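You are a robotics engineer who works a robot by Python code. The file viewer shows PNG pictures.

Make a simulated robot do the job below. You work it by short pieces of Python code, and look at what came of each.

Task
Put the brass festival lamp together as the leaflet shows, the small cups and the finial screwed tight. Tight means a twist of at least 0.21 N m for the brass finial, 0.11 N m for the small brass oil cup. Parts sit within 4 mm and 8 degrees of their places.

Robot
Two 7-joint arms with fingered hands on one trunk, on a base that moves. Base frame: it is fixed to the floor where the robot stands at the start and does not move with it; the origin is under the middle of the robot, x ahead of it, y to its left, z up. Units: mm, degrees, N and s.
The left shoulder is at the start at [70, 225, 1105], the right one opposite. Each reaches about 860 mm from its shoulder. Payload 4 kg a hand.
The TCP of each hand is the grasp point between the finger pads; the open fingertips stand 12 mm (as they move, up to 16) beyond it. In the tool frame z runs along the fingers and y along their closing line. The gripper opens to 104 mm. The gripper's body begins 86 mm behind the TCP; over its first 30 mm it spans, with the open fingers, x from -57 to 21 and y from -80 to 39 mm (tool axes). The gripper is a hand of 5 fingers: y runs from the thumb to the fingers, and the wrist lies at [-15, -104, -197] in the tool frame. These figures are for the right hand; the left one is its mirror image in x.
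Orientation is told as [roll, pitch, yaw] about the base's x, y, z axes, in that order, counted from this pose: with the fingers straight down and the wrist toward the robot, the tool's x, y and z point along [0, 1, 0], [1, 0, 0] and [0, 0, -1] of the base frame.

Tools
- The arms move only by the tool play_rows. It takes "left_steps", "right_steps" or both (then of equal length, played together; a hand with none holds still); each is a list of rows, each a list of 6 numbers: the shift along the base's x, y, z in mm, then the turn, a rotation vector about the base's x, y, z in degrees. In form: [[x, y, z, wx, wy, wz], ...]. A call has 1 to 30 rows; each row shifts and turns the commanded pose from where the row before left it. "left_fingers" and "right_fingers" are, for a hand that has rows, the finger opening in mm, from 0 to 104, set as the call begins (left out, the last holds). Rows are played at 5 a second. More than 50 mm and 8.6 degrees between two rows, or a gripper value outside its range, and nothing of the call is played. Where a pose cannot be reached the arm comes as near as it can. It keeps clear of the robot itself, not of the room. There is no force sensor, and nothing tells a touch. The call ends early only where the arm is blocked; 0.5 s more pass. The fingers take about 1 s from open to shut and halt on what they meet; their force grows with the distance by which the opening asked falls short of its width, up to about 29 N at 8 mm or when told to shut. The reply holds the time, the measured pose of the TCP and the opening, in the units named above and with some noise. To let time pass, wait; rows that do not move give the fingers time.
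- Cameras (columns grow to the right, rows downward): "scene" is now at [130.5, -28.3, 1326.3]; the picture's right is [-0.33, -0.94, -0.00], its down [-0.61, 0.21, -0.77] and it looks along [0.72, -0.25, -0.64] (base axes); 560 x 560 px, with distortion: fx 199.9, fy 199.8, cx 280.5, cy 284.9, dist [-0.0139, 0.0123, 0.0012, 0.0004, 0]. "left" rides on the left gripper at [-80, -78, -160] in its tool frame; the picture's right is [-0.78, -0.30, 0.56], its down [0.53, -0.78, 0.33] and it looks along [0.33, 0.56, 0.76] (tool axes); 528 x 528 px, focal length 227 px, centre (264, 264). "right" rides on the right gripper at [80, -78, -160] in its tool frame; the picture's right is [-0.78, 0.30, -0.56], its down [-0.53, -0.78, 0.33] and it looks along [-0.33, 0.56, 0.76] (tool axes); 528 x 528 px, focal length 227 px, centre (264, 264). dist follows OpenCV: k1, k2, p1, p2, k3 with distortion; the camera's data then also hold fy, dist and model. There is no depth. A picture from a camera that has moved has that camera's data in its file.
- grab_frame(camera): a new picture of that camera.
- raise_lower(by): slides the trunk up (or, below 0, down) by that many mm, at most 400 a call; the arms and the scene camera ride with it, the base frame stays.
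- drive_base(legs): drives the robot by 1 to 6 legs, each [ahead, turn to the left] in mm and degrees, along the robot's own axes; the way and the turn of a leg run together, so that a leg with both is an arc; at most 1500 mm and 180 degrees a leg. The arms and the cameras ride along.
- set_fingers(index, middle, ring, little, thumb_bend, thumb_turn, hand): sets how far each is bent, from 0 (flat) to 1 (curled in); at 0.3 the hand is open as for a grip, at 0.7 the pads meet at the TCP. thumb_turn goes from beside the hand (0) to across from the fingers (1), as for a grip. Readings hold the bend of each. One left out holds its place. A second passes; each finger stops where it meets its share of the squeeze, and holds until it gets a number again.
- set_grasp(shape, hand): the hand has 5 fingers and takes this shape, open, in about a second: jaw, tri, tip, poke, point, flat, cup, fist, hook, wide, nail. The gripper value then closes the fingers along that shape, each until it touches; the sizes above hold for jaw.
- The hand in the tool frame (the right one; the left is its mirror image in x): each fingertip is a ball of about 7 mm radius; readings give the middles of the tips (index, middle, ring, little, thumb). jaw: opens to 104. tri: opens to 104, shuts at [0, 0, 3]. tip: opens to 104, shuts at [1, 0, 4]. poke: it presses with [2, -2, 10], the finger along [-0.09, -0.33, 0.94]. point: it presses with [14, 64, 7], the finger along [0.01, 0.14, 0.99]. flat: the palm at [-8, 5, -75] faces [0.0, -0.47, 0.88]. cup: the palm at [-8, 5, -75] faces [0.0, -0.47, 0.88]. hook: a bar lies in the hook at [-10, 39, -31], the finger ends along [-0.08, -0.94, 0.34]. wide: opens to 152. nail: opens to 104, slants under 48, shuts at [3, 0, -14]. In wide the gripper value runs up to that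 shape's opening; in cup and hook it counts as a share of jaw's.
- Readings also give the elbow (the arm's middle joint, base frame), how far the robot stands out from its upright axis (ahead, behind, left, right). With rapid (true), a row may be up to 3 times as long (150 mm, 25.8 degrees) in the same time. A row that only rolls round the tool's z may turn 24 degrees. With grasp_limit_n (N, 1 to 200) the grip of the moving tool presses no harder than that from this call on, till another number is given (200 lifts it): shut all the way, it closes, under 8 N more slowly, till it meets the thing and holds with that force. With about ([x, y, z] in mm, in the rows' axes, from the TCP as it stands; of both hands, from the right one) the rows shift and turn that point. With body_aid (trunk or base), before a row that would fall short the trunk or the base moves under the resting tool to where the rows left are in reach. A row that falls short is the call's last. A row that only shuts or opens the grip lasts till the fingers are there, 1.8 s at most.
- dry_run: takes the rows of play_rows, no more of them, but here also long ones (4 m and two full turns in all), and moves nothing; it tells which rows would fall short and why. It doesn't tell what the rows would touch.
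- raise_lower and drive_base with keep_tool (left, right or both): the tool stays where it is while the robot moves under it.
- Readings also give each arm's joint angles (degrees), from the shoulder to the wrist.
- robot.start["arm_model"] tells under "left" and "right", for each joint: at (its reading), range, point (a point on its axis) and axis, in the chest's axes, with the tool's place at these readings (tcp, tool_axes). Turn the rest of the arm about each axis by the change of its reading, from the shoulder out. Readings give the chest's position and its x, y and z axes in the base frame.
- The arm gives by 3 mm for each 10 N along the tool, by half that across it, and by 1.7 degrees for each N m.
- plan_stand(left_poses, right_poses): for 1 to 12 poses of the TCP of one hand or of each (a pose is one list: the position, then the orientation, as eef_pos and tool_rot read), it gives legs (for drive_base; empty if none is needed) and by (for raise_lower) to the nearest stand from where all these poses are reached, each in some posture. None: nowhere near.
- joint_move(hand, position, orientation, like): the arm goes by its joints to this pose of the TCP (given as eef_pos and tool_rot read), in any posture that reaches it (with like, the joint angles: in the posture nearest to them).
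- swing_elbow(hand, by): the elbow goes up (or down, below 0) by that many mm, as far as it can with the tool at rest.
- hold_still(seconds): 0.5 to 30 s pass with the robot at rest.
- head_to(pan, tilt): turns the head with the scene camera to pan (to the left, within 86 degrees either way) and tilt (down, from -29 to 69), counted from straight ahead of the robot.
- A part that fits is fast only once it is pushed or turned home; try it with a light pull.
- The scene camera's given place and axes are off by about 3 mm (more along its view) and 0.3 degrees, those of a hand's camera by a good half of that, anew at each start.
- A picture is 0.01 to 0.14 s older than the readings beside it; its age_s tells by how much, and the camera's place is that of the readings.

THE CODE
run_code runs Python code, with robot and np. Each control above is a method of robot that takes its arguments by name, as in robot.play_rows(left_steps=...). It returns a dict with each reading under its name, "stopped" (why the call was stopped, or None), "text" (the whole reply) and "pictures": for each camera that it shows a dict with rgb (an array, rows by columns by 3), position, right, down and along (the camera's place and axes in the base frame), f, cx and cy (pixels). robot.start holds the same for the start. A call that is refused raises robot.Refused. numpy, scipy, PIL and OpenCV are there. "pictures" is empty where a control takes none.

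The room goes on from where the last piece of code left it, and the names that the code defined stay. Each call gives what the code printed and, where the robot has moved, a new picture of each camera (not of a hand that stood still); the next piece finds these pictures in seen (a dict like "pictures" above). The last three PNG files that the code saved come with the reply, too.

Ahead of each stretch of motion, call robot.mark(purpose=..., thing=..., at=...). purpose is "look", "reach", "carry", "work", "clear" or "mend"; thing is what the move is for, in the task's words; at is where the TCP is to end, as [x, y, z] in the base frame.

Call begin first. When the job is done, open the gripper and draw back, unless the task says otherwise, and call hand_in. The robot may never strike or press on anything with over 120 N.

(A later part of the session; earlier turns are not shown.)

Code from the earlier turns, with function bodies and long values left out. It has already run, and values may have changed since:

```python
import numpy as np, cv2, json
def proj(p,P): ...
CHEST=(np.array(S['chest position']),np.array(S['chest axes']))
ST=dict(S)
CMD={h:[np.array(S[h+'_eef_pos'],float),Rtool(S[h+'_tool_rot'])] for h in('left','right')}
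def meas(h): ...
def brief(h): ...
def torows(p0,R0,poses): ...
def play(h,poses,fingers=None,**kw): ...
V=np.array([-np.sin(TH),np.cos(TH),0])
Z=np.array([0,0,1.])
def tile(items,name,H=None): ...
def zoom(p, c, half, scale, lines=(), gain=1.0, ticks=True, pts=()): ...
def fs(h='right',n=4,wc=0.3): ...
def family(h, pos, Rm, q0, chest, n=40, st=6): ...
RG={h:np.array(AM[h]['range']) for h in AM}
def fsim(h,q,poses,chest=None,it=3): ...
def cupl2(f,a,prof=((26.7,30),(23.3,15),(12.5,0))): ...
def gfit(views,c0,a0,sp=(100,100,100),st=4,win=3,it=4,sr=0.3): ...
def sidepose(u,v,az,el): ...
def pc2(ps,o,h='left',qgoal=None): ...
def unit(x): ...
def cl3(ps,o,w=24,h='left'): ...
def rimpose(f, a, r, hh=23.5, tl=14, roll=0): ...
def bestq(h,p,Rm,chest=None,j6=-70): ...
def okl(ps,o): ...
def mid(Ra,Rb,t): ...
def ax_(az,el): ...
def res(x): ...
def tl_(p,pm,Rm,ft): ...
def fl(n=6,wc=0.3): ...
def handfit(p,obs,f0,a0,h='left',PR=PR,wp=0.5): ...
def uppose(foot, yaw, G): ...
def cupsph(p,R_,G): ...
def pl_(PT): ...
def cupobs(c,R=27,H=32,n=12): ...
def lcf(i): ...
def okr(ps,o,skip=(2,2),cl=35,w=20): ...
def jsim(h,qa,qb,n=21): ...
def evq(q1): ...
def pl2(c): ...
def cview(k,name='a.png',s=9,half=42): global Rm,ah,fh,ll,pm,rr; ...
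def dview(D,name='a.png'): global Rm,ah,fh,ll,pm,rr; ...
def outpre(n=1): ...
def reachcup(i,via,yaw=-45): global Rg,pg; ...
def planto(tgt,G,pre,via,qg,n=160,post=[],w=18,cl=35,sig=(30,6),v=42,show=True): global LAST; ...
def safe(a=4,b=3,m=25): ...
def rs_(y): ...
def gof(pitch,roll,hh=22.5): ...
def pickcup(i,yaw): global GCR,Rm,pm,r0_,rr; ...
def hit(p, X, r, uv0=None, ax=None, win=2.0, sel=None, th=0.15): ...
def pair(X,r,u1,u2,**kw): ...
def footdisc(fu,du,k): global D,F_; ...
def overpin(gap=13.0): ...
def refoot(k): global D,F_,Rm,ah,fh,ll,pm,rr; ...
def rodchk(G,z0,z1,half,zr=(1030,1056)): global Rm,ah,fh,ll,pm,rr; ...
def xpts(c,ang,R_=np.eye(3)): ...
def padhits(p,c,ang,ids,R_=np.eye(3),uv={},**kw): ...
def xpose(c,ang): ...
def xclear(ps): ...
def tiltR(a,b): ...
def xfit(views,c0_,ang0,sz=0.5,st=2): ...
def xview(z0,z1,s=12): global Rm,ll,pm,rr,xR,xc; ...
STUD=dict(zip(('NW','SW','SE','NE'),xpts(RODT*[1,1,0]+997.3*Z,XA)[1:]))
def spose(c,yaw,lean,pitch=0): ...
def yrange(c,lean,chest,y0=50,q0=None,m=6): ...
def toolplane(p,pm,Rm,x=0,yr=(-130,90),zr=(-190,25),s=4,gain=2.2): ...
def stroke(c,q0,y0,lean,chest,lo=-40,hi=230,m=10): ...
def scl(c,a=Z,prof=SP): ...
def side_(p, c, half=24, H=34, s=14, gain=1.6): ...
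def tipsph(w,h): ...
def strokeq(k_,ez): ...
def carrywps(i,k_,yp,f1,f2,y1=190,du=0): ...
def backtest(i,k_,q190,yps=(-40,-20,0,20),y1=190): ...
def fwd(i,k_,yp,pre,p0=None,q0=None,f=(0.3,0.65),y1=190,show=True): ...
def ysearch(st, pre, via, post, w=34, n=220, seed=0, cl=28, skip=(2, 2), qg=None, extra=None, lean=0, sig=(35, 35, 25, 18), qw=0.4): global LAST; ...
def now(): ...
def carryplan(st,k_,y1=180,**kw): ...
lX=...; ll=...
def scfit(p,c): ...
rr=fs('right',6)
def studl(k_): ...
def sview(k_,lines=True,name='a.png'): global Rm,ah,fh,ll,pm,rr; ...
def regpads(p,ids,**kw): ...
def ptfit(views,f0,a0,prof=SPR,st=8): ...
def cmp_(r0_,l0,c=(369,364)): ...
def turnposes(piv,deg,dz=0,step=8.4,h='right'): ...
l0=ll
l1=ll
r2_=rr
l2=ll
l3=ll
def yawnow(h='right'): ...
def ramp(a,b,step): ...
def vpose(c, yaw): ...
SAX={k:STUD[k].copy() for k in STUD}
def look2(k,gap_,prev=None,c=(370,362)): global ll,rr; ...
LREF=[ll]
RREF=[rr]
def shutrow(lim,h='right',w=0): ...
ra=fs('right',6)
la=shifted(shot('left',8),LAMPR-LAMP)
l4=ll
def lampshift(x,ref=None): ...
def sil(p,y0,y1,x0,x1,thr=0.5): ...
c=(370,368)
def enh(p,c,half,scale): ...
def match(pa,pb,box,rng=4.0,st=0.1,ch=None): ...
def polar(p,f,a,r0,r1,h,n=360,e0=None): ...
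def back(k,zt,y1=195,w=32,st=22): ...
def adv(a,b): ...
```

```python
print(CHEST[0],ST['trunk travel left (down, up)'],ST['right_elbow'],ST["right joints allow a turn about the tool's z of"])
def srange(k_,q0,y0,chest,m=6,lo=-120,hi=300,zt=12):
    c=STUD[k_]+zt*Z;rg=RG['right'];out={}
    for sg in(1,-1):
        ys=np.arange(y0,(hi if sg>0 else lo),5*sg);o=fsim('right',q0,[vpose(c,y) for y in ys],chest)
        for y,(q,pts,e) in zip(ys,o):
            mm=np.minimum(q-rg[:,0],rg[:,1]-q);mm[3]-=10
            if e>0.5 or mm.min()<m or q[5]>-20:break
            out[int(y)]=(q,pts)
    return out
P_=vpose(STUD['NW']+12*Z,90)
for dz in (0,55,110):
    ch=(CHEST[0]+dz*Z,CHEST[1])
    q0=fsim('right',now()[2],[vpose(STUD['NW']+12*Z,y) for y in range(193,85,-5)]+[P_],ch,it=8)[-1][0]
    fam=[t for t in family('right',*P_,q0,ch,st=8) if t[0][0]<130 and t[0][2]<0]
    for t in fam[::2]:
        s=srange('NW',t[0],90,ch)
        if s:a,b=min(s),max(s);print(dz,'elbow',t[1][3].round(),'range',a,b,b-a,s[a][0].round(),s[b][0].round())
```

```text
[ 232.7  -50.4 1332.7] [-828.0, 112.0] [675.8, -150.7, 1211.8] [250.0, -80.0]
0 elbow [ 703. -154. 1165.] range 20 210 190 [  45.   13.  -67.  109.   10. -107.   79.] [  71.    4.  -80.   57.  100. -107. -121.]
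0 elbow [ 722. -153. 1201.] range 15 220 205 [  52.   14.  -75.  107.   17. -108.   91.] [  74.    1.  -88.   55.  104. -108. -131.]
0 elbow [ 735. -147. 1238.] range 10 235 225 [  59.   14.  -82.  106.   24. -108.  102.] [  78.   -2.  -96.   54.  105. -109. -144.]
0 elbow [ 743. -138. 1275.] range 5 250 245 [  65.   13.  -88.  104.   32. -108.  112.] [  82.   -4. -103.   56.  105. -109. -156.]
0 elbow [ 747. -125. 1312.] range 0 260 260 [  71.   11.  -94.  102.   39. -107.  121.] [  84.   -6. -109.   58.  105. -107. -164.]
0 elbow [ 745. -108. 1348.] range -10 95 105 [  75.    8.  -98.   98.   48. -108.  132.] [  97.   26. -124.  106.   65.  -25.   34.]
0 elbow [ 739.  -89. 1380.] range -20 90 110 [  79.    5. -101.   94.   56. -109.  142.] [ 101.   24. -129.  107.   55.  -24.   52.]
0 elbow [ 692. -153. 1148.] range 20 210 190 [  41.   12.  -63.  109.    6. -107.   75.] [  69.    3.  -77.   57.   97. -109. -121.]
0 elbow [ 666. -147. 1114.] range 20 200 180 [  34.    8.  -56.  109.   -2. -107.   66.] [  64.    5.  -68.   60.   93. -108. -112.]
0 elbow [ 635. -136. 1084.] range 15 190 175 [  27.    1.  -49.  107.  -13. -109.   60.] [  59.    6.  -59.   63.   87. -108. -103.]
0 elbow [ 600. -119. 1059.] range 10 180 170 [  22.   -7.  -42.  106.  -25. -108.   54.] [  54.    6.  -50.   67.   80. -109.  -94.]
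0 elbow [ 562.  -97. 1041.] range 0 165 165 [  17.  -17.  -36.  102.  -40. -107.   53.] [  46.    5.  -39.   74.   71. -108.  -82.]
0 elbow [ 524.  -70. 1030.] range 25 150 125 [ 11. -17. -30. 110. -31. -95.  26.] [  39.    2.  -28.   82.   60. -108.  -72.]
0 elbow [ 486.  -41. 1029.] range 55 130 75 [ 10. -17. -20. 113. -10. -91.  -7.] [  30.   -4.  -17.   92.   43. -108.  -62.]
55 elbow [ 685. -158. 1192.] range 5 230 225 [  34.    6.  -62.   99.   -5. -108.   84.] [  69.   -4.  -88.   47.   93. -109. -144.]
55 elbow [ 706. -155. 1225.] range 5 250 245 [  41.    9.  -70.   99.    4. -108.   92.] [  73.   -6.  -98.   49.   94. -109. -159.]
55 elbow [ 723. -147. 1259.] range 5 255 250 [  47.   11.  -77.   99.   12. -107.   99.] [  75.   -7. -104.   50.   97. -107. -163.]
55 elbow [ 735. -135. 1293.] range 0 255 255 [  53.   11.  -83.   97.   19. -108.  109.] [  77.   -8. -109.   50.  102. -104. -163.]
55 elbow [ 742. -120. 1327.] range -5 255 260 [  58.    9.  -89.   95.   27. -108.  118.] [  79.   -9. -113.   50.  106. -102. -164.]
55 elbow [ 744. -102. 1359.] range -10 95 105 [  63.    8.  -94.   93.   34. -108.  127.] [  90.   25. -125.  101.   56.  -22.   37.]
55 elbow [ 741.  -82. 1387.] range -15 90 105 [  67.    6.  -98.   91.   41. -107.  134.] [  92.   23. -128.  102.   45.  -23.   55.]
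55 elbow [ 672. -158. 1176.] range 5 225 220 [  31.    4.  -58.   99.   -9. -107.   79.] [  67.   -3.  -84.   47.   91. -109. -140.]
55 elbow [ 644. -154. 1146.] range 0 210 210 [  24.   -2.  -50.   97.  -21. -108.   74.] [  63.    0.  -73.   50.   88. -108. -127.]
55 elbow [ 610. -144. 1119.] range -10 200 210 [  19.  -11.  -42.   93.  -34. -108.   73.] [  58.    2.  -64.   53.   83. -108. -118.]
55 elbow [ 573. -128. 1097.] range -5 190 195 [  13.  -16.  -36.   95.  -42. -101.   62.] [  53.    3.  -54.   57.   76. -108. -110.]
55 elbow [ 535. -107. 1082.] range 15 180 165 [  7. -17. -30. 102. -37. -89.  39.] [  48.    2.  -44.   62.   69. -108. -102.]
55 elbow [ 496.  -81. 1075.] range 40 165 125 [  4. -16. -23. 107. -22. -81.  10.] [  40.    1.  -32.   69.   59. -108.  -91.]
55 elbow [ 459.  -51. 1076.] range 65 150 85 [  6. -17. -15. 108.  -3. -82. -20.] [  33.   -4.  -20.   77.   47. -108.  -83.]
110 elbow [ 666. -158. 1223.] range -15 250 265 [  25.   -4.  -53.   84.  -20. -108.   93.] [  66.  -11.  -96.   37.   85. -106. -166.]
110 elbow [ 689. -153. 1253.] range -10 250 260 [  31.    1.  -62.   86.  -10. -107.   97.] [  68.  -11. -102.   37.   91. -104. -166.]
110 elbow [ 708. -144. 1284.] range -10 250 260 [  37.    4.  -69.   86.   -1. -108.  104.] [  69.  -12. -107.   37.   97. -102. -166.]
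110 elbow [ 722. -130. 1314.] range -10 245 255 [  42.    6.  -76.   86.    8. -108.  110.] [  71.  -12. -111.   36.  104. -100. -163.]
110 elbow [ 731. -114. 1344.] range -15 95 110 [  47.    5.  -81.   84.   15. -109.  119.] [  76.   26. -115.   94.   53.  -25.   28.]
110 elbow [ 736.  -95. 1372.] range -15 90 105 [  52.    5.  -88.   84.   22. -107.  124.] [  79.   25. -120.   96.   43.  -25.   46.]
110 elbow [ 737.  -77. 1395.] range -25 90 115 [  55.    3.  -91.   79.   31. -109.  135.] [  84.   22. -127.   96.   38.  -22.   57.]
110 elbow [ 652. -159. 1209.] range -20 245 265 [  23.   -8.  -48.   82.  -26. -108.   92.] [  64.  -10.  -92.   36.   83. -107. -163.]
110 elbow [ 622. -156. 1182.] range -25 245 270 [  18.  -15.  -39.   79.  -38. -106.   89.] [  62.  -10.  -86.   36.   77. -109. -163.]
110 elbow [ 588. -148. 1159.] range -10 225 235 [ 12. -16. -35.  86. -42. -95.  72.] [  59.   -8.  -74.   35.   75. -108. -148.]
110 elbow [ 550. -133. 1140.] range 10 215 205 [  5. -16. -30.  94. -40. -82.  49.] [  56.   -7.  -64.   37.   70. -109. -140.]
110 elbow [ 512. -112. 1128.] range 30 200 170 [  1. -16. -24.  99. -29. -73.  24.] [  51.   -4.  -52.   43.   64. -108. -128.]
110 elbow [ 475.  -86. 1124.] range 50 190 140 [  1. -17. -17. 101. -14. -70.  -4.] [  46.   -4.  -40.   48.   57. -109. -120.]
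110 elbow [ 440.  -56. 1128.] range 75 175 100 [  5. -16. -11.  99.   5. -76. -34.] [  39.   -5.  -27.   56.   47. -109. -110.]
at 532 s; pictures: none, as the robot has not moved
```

```python
c=CMD['right'][0]
ps=[vpose(c,y) for y in list(np.arange(205,250,11))+list(np.arange(235,10,-16))]
r=robot.dry_run(right_steps=torows(*CMD['right'],ps));print(r['text'])
fam=[t for t in family('right',*CMD['right'],now()[2],CHEST,st=6) if t[0][0]<130 and t[0][2]<0]
for t in fam:
    if 1200<t[1][3][2]<1340:
        s=srange('NW',t[0],193,CHEST)
        if s:a,b=min(s),max(s);print('elbow',t[1][3].round(),'range',a,b,b-a,'j6 max',max(v[0][5] for v in s.values()).round(),'q1',max(v[0][0] for v in s.values()).round())
s=srange('NW',now()[2],193,CHEST)
```

```text
every row is in reach
right fingertips at the last pose, as now bent (base frame): [[707.0, 121.0, 1000.0], [680.0, 111.0, 1052.0], [676.0, 95.0, 1059.0], [675.0, 84.0, 1066.0], [660.0, 120.0, 1001.0]]
elbow [ 691.  -11. 1212.] range 18 208 190 j6 max -60.0 q1 69.0
elbow [ 686.  -10. 1202.] range 18 203 185 j6 max -64.0 q1 67.0
elbow [ 695.  -11. 1221.] range 18 213 195 j6 max -55.0 q1 72.0
elbow [ 699.  -11. 1231.] range 13 223 210 j6 max -51.0 q1 74.0
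elbow [ 702.  -10. 1241.] range 13 228 215 j6 max -46.0 q1 76.0
elbow [ 705.   -9. 1252.] range 8 233 225 j6 max -41.0 q1 78.0
elbow [ 706.   -7. 1262.] range 3 248 245 j6 max -35.0 q1 84.0
elbow [ 708.   -5. 1272.] range -2 263 265 j6 max -28.0 q1 92.0
elbow [ 708.   -3. 1282.] range 108 263 155 j6 max -21.0 q1 98.0
elbow [ 708.    0. 1292.] range 118 258 140 j6 max -26.0 q1 96.0
elbow [ 708.    4. 1302.] range 118 258 140 j6 max -22.0 q1 100.0
elbow [ 707.    7. 1312.] range 123 258 135 j6 max -25.0 q1 100.0
elbow [ 705.   11. 1321.] range 123 258 135 j6 max -23.0 q1 102.0
elbow [ 702.   16. 1330.] range 123 253 130 j6 max -21.0 q1 104.0
elbow [ 700.   20. 1339.] range 128 253 125 j6 max -25.0 q1 104.0
at 532 s; pictures: scene
```

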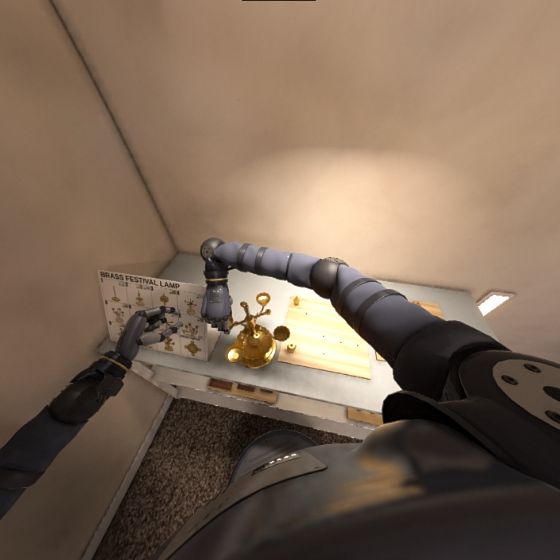

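```python
def turn(k,zt,y1,lim=10,st=15,dz=0.5):
    y0=yawnow2();c=SAX[k]+zt*Z
    robot.mark(purpose='work',thing='small brass oil cup',at=(c-dz*Z).round().tolist())
    shutrow(lim);global ra,la,TA
    ra=fs('right',4);TA=np.round(ST['right_fingertips'],1)[[0,4]];wa=ST['right_width']
    ys=ramp(y0,y1,st)
    play('right',[vpose(c-dz*Z*(y0-y)/(y0-y1),y) for y in ys]);brief('right')
    print('tips start',TA.tolist(),wa,'end',np.round(ST['right_fingertips'],1)[[0,4]].tolist(),ST['right_elbow'])
def yawnow2(h='right'):
    y=CMD[h][1][:,1];return (np.degrees(np.arctan2(y[1],y[0]))+11.8+50)%360-50
yawnow=yawnow2
c=SAX['NW']+12.6*Z
robot.mark(purpose='reach',thing='small brass oil cup',at=c.round().tolist())
play('right',[vpose(c,y) for y in ramp(193,235,12)]);brief('right');print(ST['right_elbow'])
if not ST['stopped'] and np.linalg.norm(meas('right')[0]-c)<2.5:
    turn('NW',12.3,18)
    look2('NW',3.0)
    tile([zoom(ra,(258,305),(30,28),11,gain=2.0),zoom(rr,(258,305),(30,28),11,gain=2.0)],'a.png');print(lampshift(ll))
```

```text
right t 533.6 pos [683.6, 119.0, 1004.0] rot [-0.2, -0.1, -136.7] w 32.4 q [77.6, -1.9, -94.7, 53.7, 103.8, -109.8, -143.8] err [-0.7 -0.3  1.1] [0.1 0.2 0.1] stopped None
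[664.4, -89.2, 1257.6]
right t 538.8 pos [685.3, 119.4, 1004.1] rot [0.3, -0.2, 6.1] w 19.4 q [60.3, 16.6, -83.3, 108.5, 25.0, -103.0, 96.9] err [1.  0.1 2. ] [ 0.3 -0.2 -0.1] stopped None
tips start [[0.1, 13.9, 3.3], [0.9, -15.4, 3.3]] 16.6 end [[1.1, 15.0, 3.3], [1.5, -14.7, 2.6]] [667.4, -203.6, 1176.0]
t 538.8 [[1.1, 15.0, 3.3], [1.5, -14.7, 2.6]] tcp-axis [ 0.1  0.1 12.8]
{'cupL': ([0.2, -0.0], 1.0), 'dish': ([0.1, 0.1], 1.0), 'foot': ([-1.4, -1.8], 0.96), 'padSE': ([-0.0, 0.8], 0.98), 'padSW': ([0.5, -0.7], 0.97)}
at 539 s; pictures: scene, right, b.png, a.png
```

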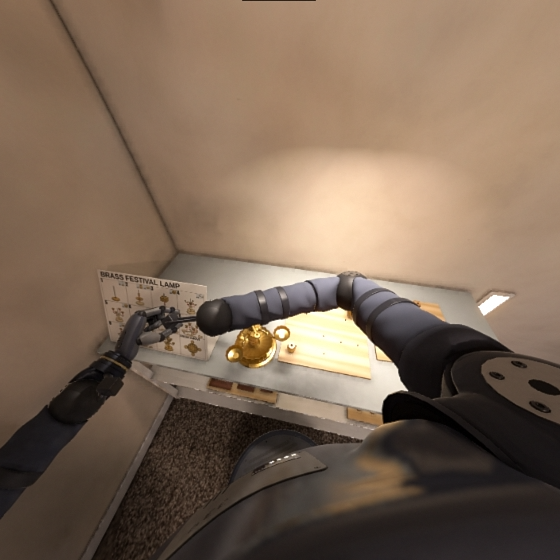

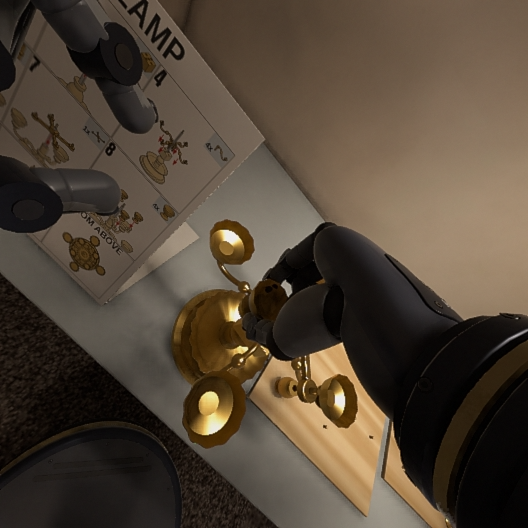

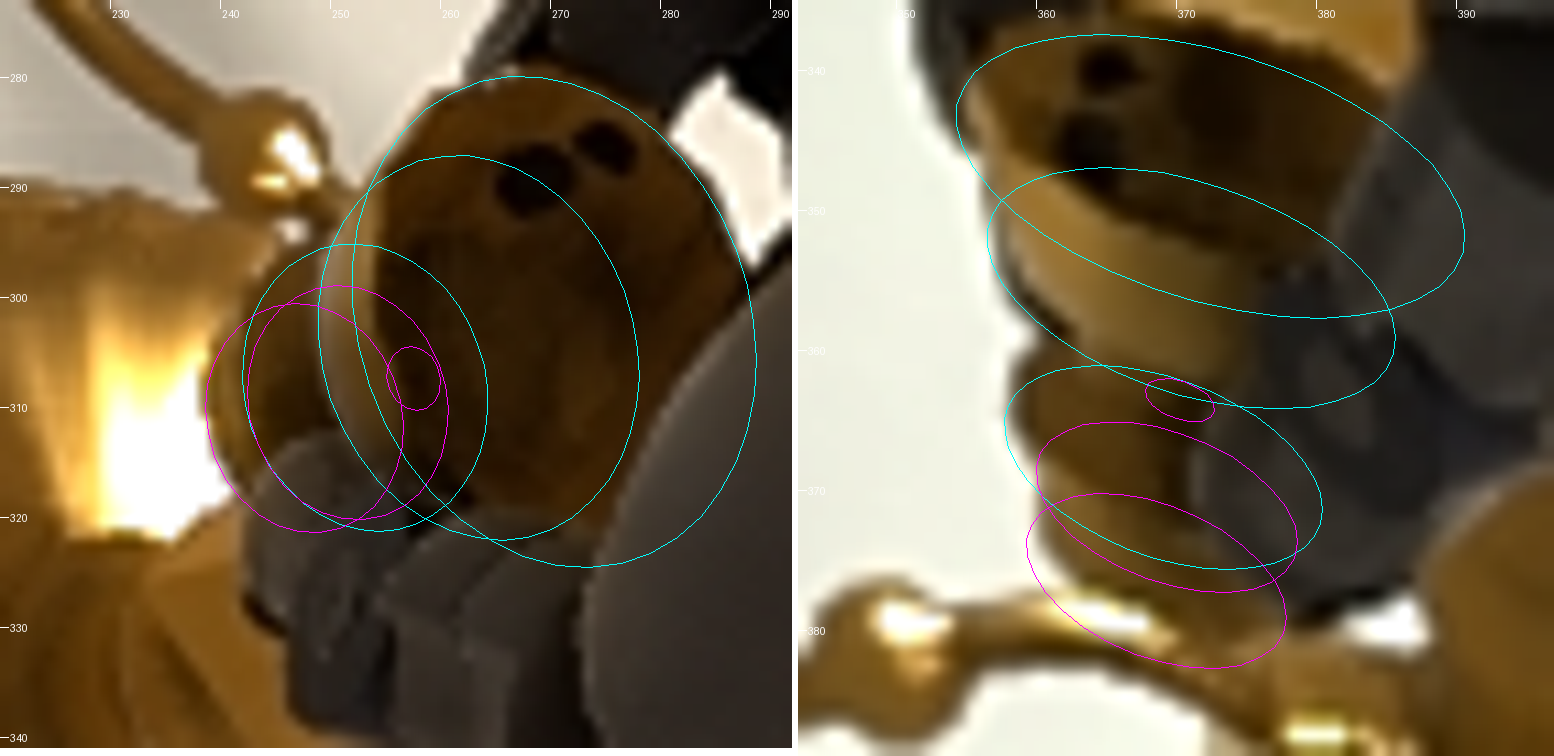

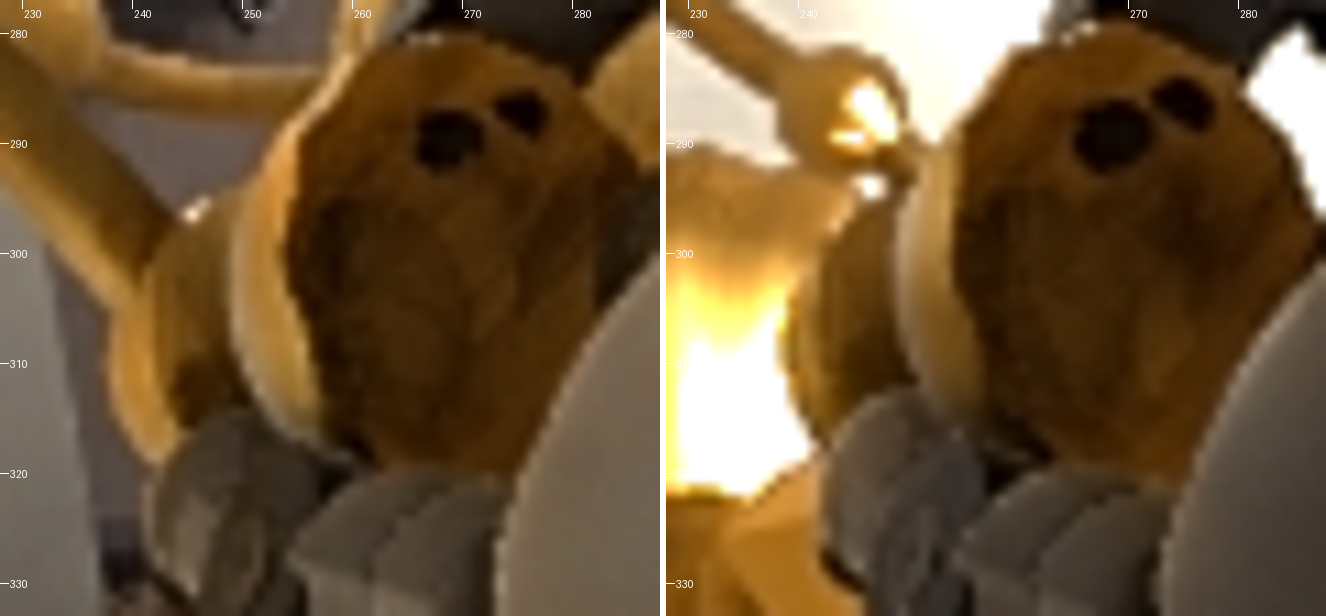

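```python
l5=ll;r5_=rr
print('bowl',match(l4,l5,(360,353,369,362)),'foot',match(l4,l5,(353,359,363,366)),'pad',match(l4,l5,(356,369,367,376)))
print(np.arange(356,379)*1.0)
for nm,x in (('l3  ',l3),('l4  ',l4),('l5  ',l5)):print(sil(x,356,379,350,368),nm)
tile([enh(x,(369,368),(15,15),16) for x in (l3,l4,l5)],'a.png')
```

```text
bowl ([1.38, 1.44], 0.973) foot ([1.56, 1.25], 0.997) pad ([1.56, 1.12], 0.989)
[356. 357. 358. 359. 360. 361. 362. 363. 364. 365. 366. 367. 368. 369. 370. 371. 372. 373. 374. 375. 376. 377. 378.]
[357.4 358.7 359.7 359.6 359.  358.6 358.5 358.4 358.9 359.3 360.  360.5 361.  360.7 360.6 360.4 360.5 360.9 361.2 362.2 363.2 365.4 353.2] l3  
[357.9 359.2 358.3 357.3 356.7 356.6 356.7 356.9 357.1 357.5 358.5 359.1 359.  358.8 358.7 358.8 359.2 359.4 360.2 361.3 362.5 364.6 353.1] l4  
[358.1 359.  359.9 359.8 358.9 358.4 358.2 358.2 358.2 358.4 359.  359.5 360.3 360.4 360.3 360.3 360.3 360.4 360.9 361.7 362.7 364.6 353.5] l5
at 539 s; pictures: a.png
```

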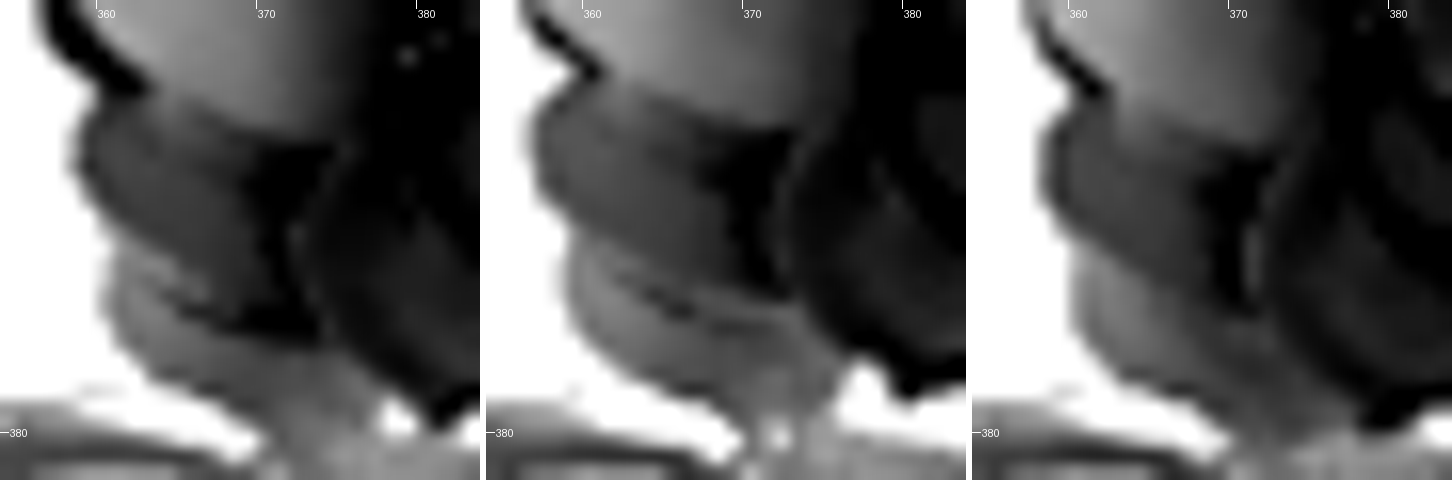

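```python
HIST=[(r5_,l5)];STA=[]
for zt in (11.3,10.9):
    back('NW',zt,238)
    if ST['stopped'] or np.linalg.norm((meas('right')[0]-CMD['right'][0])[:2])>2.5:break
    turn('NW',zt,13+5,lim=12,dz=1.0);STA.append(ra)
    look2('NW',2.5);HIST.append((rr,ll));print(lampshift(ll))
    if ST['stopped']:break
print(np.arange(356,379)*1.0)
for x in HIST:print(sil(x[1],356,379,350,368))
tile([enh(x[1],(369,368),(15,15),16) for x in HIST[-4:]],'a.png')
tile([zoom(x,(262,303),(26,27),9,gain=2.0) for x in (STA[0],HIST[1][0],STA[-1],HIST[-1][0])],'c.png')
```

```text
right t 542.8 pos [684.1, 120.6, 1003.5] rot [-0.3, -0.1, -133.5] w 33.7 q [78.7, -2.6, -97.1, 53.9, 104.8, -109.4, -146.5] err [-0.2  1.3  1.9] [0.1 0.3 0.3] stopped None
right t 548.2 pos [685.5, 119.2, 1002.4] rot [0.3, -0.2, 6.1] w 19.2 q [62.8, 16.8, -86.2, 108.3, 27.0, -101.7, 99.5] err [ 1.2 -0.1  1.8] [ 0.3 -0.2 -0.1] stopped None
tips start [[1.4, 12.7, 3.0], [0.0, -16.0, 1.8]] 19.3 end [[1.4, 14.2, 3.5], [0.7, -15.4, 2.5]] [669.6, -207.9, 1187.9]
t 548.2 [[1.4, 14.2, 3.5], [0.7, -15.4, 2.5]] tcp-axis [ 0.3 -0.3 11.1]
{'cupL': ([0.0, 0.0], 1.0), 'dish': ([0.1, 0.2], 1.0), 'foot': ([-2.2, -2.7], 0.93), 'padSE': ([-0.3, -0.0], 0.99), 'padSW': ([0.4, -1.1], 0.95)}
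right t 552.1 pos [682.2, 120.5, 1001.0] rot [-0.3, -0.4, -133.8] w 33.6 q [78.4, -2.6, -96.7, 53.7, 104.5, -109.8, -146.3] err [-2.1  1.2 -0.2] [-0.1  0.5 -0. ] stopped None
right t 557.1 pos [684.1, 121.5, 1001.7] rot [0.2, -0.1, 6.2] w 13.9 q [61.7, 16.7, -85.2, 108.1, 26.2, -101.8, 98.4] err [-0.2  2.2  1.5] [ 0.2 -0.1  0. ] stopped None
tips start [[-0.2, 14.7, 4.7], [0.2, -16.0, 2.7]] 13.9 end [[-0.2, 14.7, 4.7], [0.5, -14.9, 2.9]] [671.2, -201.9, 1182.8]
t 557.1 [[-0.2, 14.7, 4.7], [0.5, -14.9, 2.9]] tcp-axis [ 0.2  0.8 11.1]
{'cupL': ([0.3, -0.1], 1.0), 'dish': ([0.2, 0.1], 0.99), 'foot': ([-1.6, -2.3], 0.95), 'padSE': ([1.3, 0.4], 0.97), 'padSW': ([0.4, -0.0], 0.99)}
[356. 357. 358. 359. 360. 361. 362. 363. 364. 365. 366. 367. 368. 369. 370. 371. 372. 373. 374. 375. 376. 377. 378.]
[358.1 359.  359.9 359.8 358.9 358.4 358.2 358.2 358.2 358.4 359.  359.5 360.3 360.4 360.3 360.3 360.3 360.4 360.9 361.7 362.7 364.6 353.5]
[358.1 358.2 358.6 359.9 360.3 359.2 358.3 357.9 357.6 357.7 358.  358.1 358.4 359.4 360.2 360.3 360.3 360.  360.1 360.6 361.  362.6 354.2]
[356.6 357.  357.4 358.4 359.2 358.9 358.2 357.7 357.4 357.4 357.4 357.9 358.3 359.1 359.7 359.8 359.8 359.9 360.2 360.8 361.5 364.  354.1]
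at 557 s; pictures: scene, right, b.png, a.png, c.png
```

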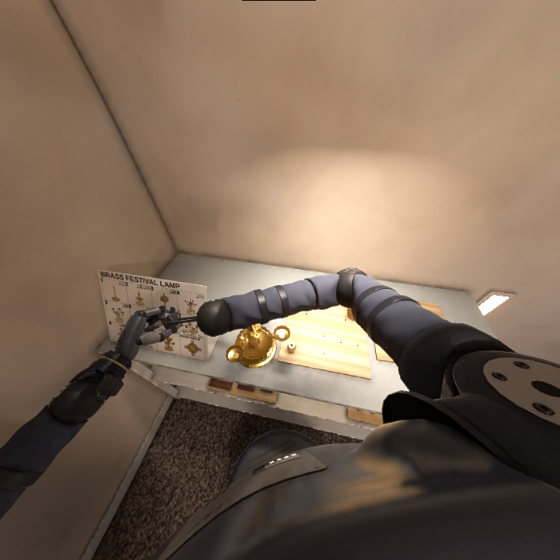

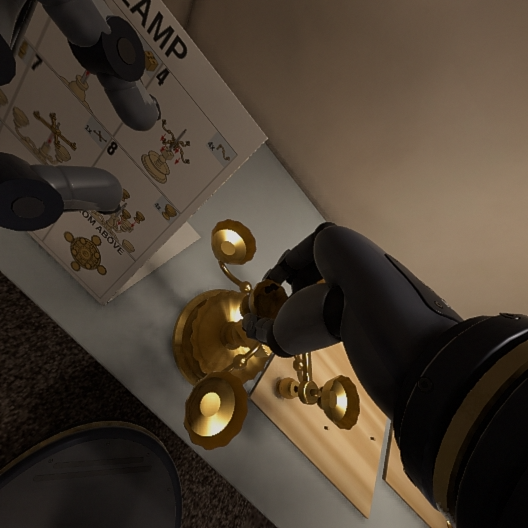

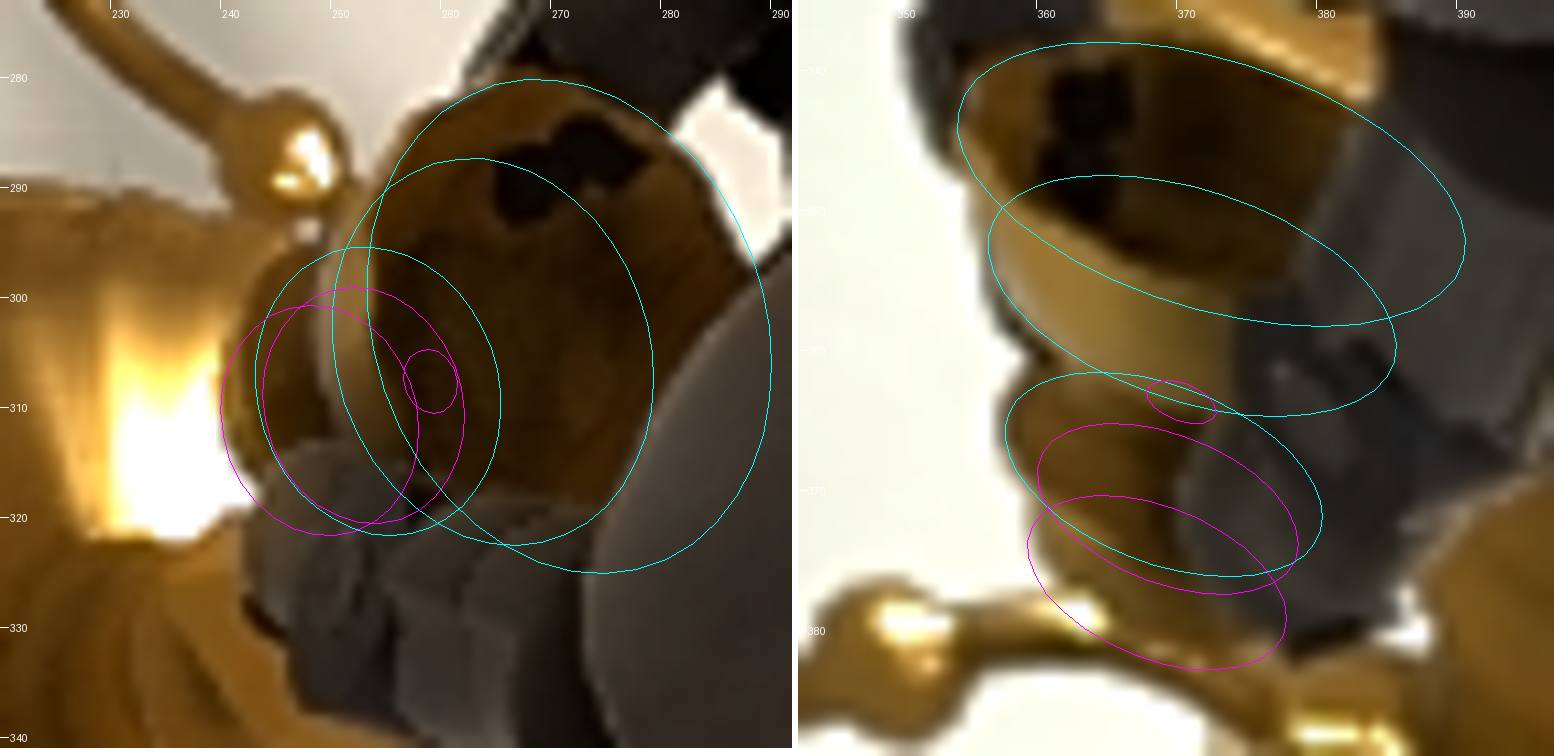

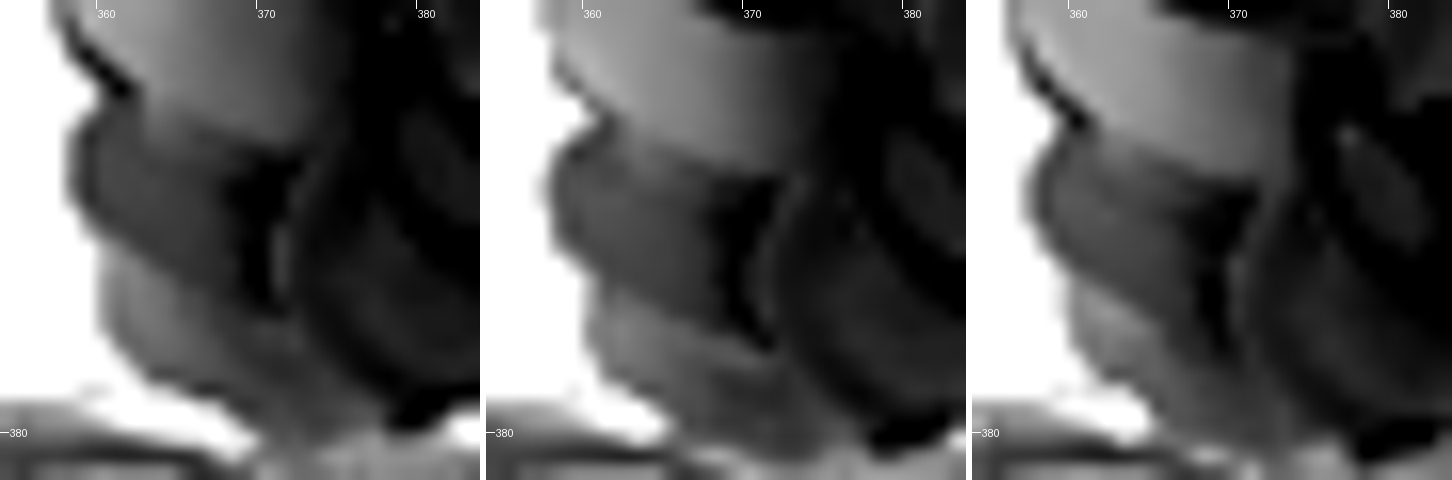

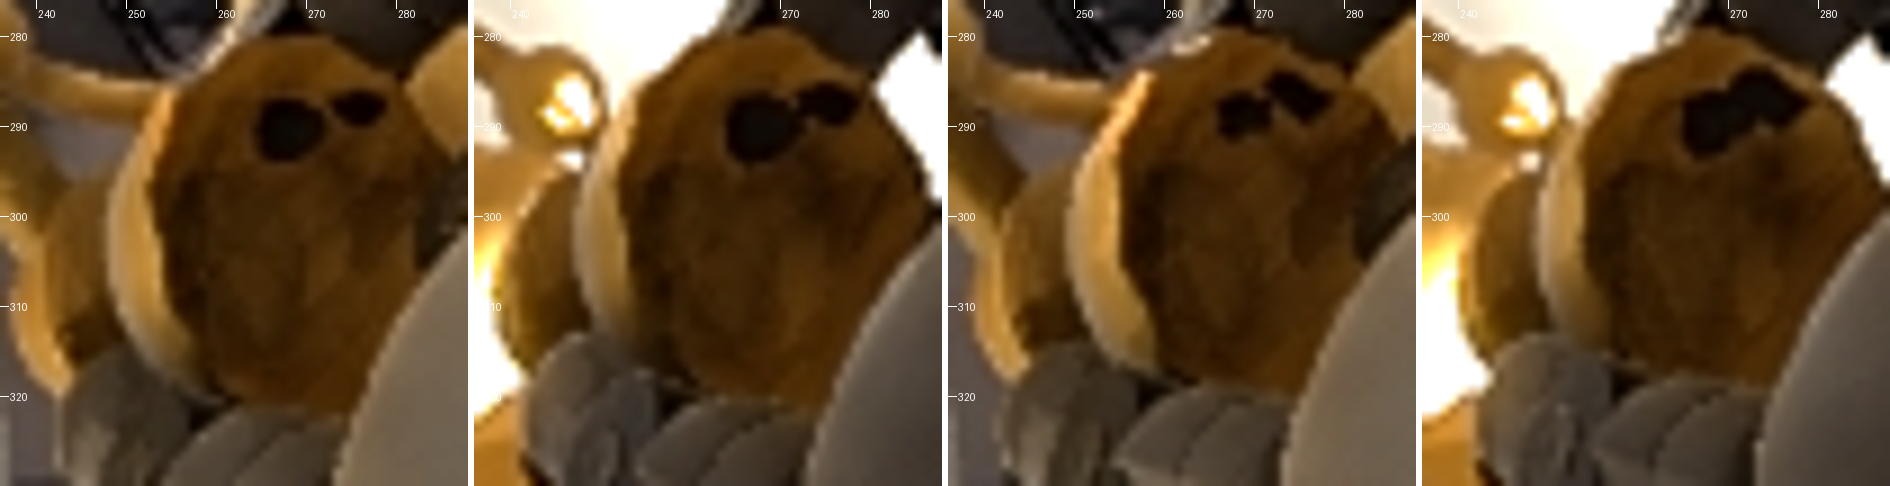

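```python
for zt in (10.4,10.0):
    back('NW',zt+0.3,238)
    if ST['stopped'] or np.linalg.norm((meas('right')[0]-CMD['right'][0])[:2])>3:break
    turn('NW',zt,18,lim=12,dz=1.0);STA.append(ra)
    look2('NW',1.3);HIST.append((rr,ll));print(lampshift(ll))
    if ST['stopped']:break
print(np.arange(356,379)*1.0)
for x in HIST:print(sil(x[1],356,379,350,368))
tile([enh(x[1],(369,368),(15,15),16) for x in HIST[-4:]],'a.png')
tile([zoom(x,(262,303),(26,27),9,gain=2.0) for x in (STA[-2],HIST[-2][0],STA[-1],HIST[-1][0])],'c.png')
```

```text
right t 561.3 pos [683.9, 121.2, 1001.9] rot [0.2, -0.1, -133.9] w 30.9 q [77.8, -2.6, -95.6, 53.7, 103.0, -110.1, -145.9] err [-0.4  1.9  0.9] [-0.2 -0.1 -0.1] stopped None
right t 566.5 pos [679.4, 127.7, 1001.8] rot [0.8, 0.0, 6.8] w 7.7 q [59.9, 16.1, -83.2, 108.0, 24.8, -102.2, 96.8] err [-4.9  8.4  2.1] [0.8 0.1 0.6] stopped None
tips start [[1.0, 14.2, 3.8], [0.1, -16.7, 3.3]] 16.8 end [[3.3, 3.1, 2.2], [2.2, -6.2, 1.0]] [666.1, -202.1, 1169.7]
t 566.5 [[3.3, 3.1, 2.2], [2.2, -6.2, 1.0]] tcp-axis [-4.   4.9 11. ]
{'cupL': ([4.5, -3.3], 0.98), 'dish': ([2.3, -1.9], 0.98), 'foot': ([1.0, -3.6], 0.96), 'padSE': ([4.2, -1.0], 0.98), 'padSW': ([5.6, -2.7], 0.88)}
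right t 571.0 pos [684.3, 120.3, 999.5] rot [0.0, -0.1, -133.9] w 31.2 q [78.4, -2.8, -97.1, 53.5, 104.4, -109.4, -146.3] err [ 0.   1.  -1.1] [-0.1  0.1 -0.1] stopped None
right t 576.0 pos [690.4, 115.2, 997.7] rot [-0.4, 0.8, 6.5] w 2.3 q [62.2, 17.4, -85.5, 107.3, 27.5, -100.8, 97.4] err [ 6.1 -4.1 -1.6] [-0.5  0.8  0.3] stopped None
tips start [[1.2, 12.7, 4.4], [0.1, -17.8, 3.2]] 17.7 end [[2.9, -3.2, 1.6], [-10.0, 0.8, -1.7]] [670.0, -208.9, 1185.0]
t 576.0 [[2.9, -3.2, 1.6], [-10.0, 0.8, -1.7]] tcp-axis [ 5.1 -2.3  7.6]
{'cupL': ([-4.1, 4.1], 0.91), 'dish': ([-3.3, 2.1], 0.98), 'foot': ([-13.3, -11.4], 0.65), 'padSE': ([-1.7, -3.8], 0.91), 'padSW': ([0.1, 3.8], 0.77)}
[356. 357. 358. 359. 360. 361. 362. 363. 364. 365. 366. 367. 368. 369. 370. 371. 372. 373. 374. 375. 376. 377. 378.]
[358.1 359.  359.9 359.8 358.9 358.4 358.2 358.2 358.2 358.4 359.  359.5 360.3 360.4 360.3 360.3 360.3 360.4 360.9 361.7 362.7 364.6 353.5]
[358.1 358.2 358.6 359.9 360.3 359.2 358.3 357.9 357.6 357.7 358.  358.1 358.4 359.4 360.2 360.3 360.3 360.  360.1 360.6 361.  362.6 354.2]
[356.6 357.  357.4 358.4 359.2 358.9 358.2 357.7 357.4 357.4 357.4 357.9 358.3 359.1 359.7 359.8 359.8 359.9 360.2 360.8 361.5 364.  354.1]
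[356.  356.2 356.3 356.4 356.7 357.  357.2 357.3 357.4 358.  358.7 359.6 361.3 361.9 362.4 362.9 363.5 364.7 366.1   nan   nan   nan 357.7]
[352.  352.3 352.5 352.8 353.2 353.4 353.7 354.2 354.5 355.1 355.3 355.8 356.3 357.1 357.2 356.2 355.6 355.3 355.3 355.3 355.5 355.7 356.2]
at 577 s; pictures: scene, right, b.png, a.png, c.png
```

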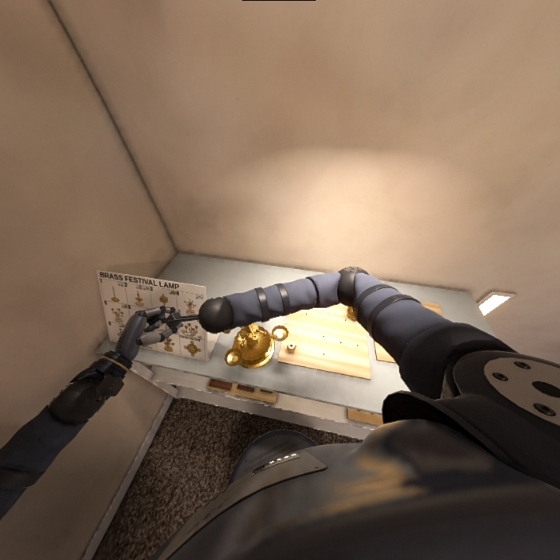

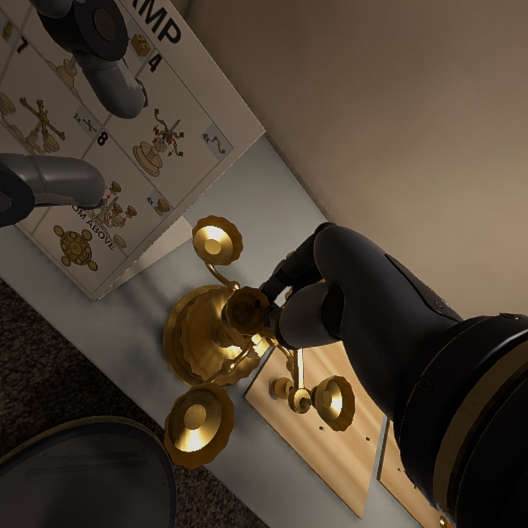

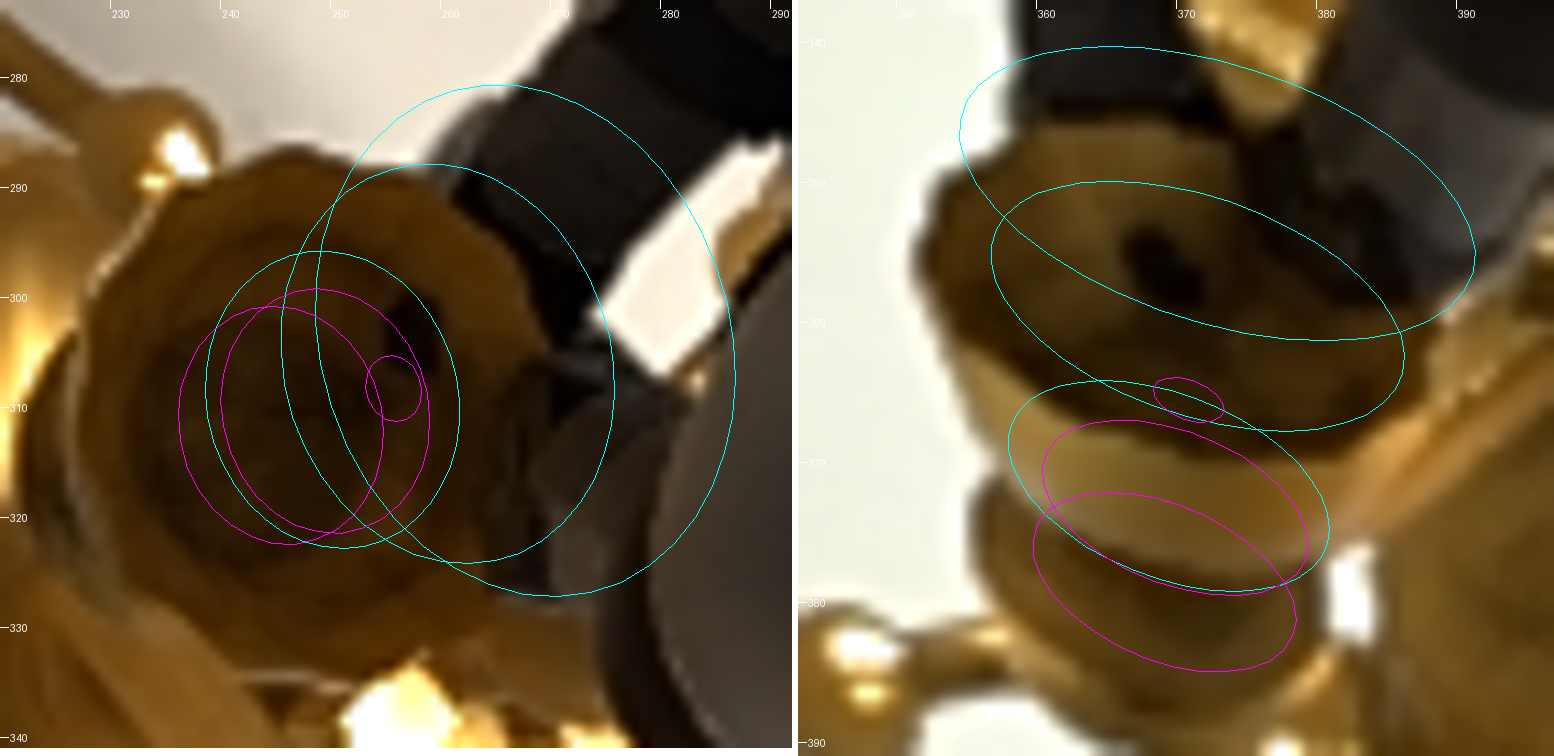

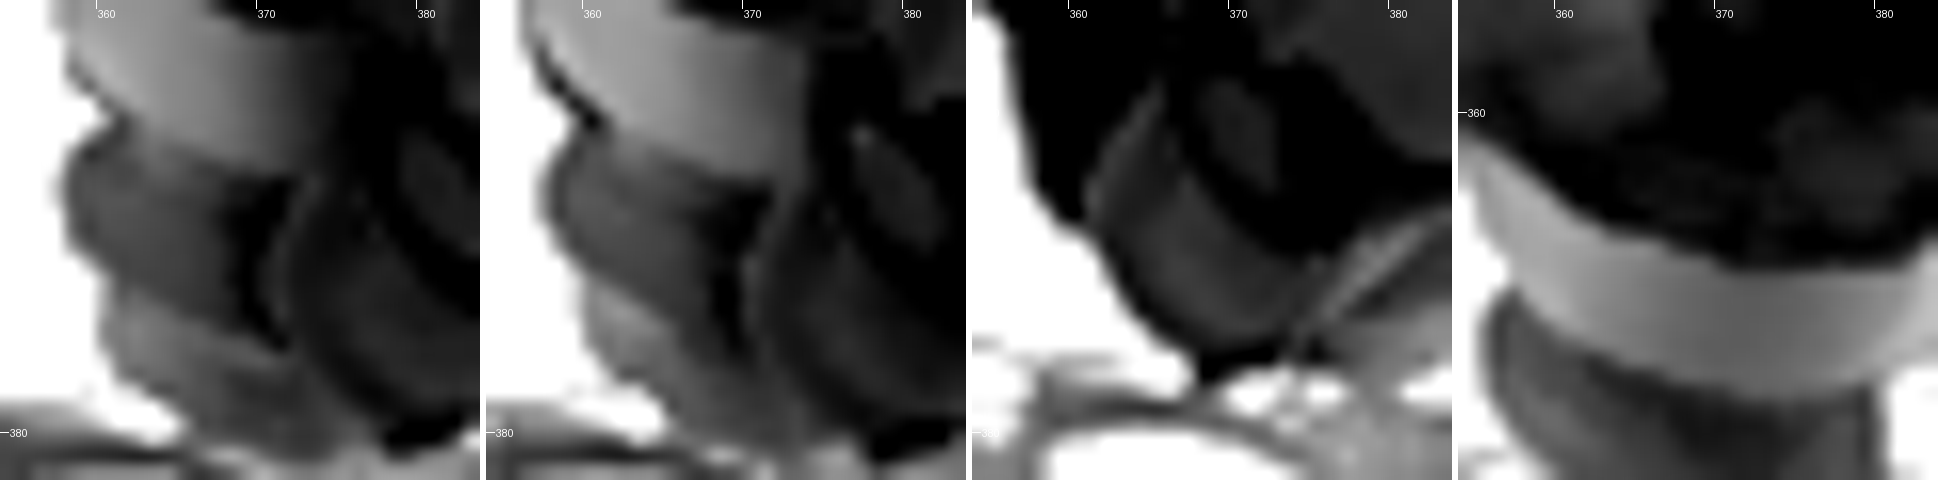

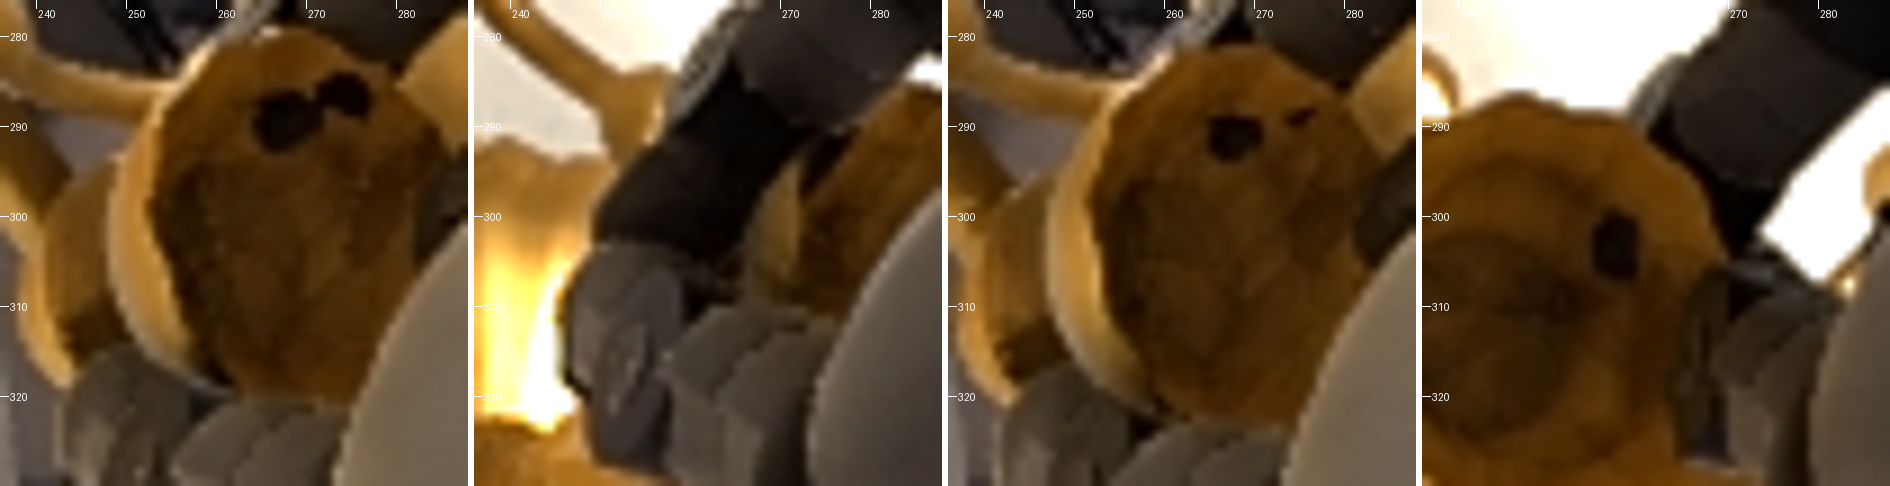

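```python
tile([zoom(lX,(400,400),(120,125),4,gain=1.2),zoom(ll,(400,400),(120,125),4,gain=1.2)],'a.png')
a=lX['rgb'].astype(float).mean(2);b=ll['rgb'].astype(float).mean(2)
q=dict(ll);q['rgb']=np.dstack([a,b,b]);tile([zoom(q,(400,400),(125,125),5,gain=1.3)],'b.png')
print(ST['text'][:1500])
```

```text
t: 576.0
left_eef_pos: [655.0, 234.2, 1084.1]
left_tool_rot: [-49.0, -37.4, 18.0]
left_width: 18.5
left_shape: tip
left_bend: [0.62, 0.93, 0.95, 0.96, 0.63, 1.0]
left_fingertips: [[-0.1, 15.8, 4.4], [8.8, -3.7, -46.8], [25.1, -7.5, -56.0], [36.2, -9.1, -62.2], [0.0, -17.3, 3.0]]
left_joint angles: [6.8, 53.1, -33.4, 119.1, -0.3, -3.7, 84.1]
left_elbow: [161.0, 437.4, 1131.5]
right_eef_pos: [690.4, 115.2, 997.7]
right_tool_rot: [-0.4, 0.8, 6.5]
right_width: 2.3
right_shape: tip
right_bend: [0.73, 1.0, 1.0, 1.0, 0.74, 1.0]
right_fingertips: [[2.9, -3.2, 1.6], [-7.8, -3.2, -58.4], [-25.1, -3.8, -64.7], [-35.7, -5.4, -71.4], [-10.0, 0.8, -1.7]]
right_joint angles: [62.2, 17.4, -85.5, 107.3, 27.5, -100.8, 97.4]
right_elbow: [670.0, -208.9, 1185.0]
right joints allow a turn about the tool's z of: [80.0, -250.0]
trunk travel left (down, up): [-828.0, 112.0]
robot x, y, heading: [233.9, -49.9, 20.8]
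stands out: [532.0, 270.0, 561.0, 365.0]
chest position: [234.5, -52.9, 1332.7]
chest axes: [[0.9341, 0.3569, -0.0014], [-0.3569, 0.9341, 0.0027], [0.0022, -0.002, 1.0]]
head pan, tilt: [-21.9, 47.9]
at 577 s; pictures: a.png, b.png
```

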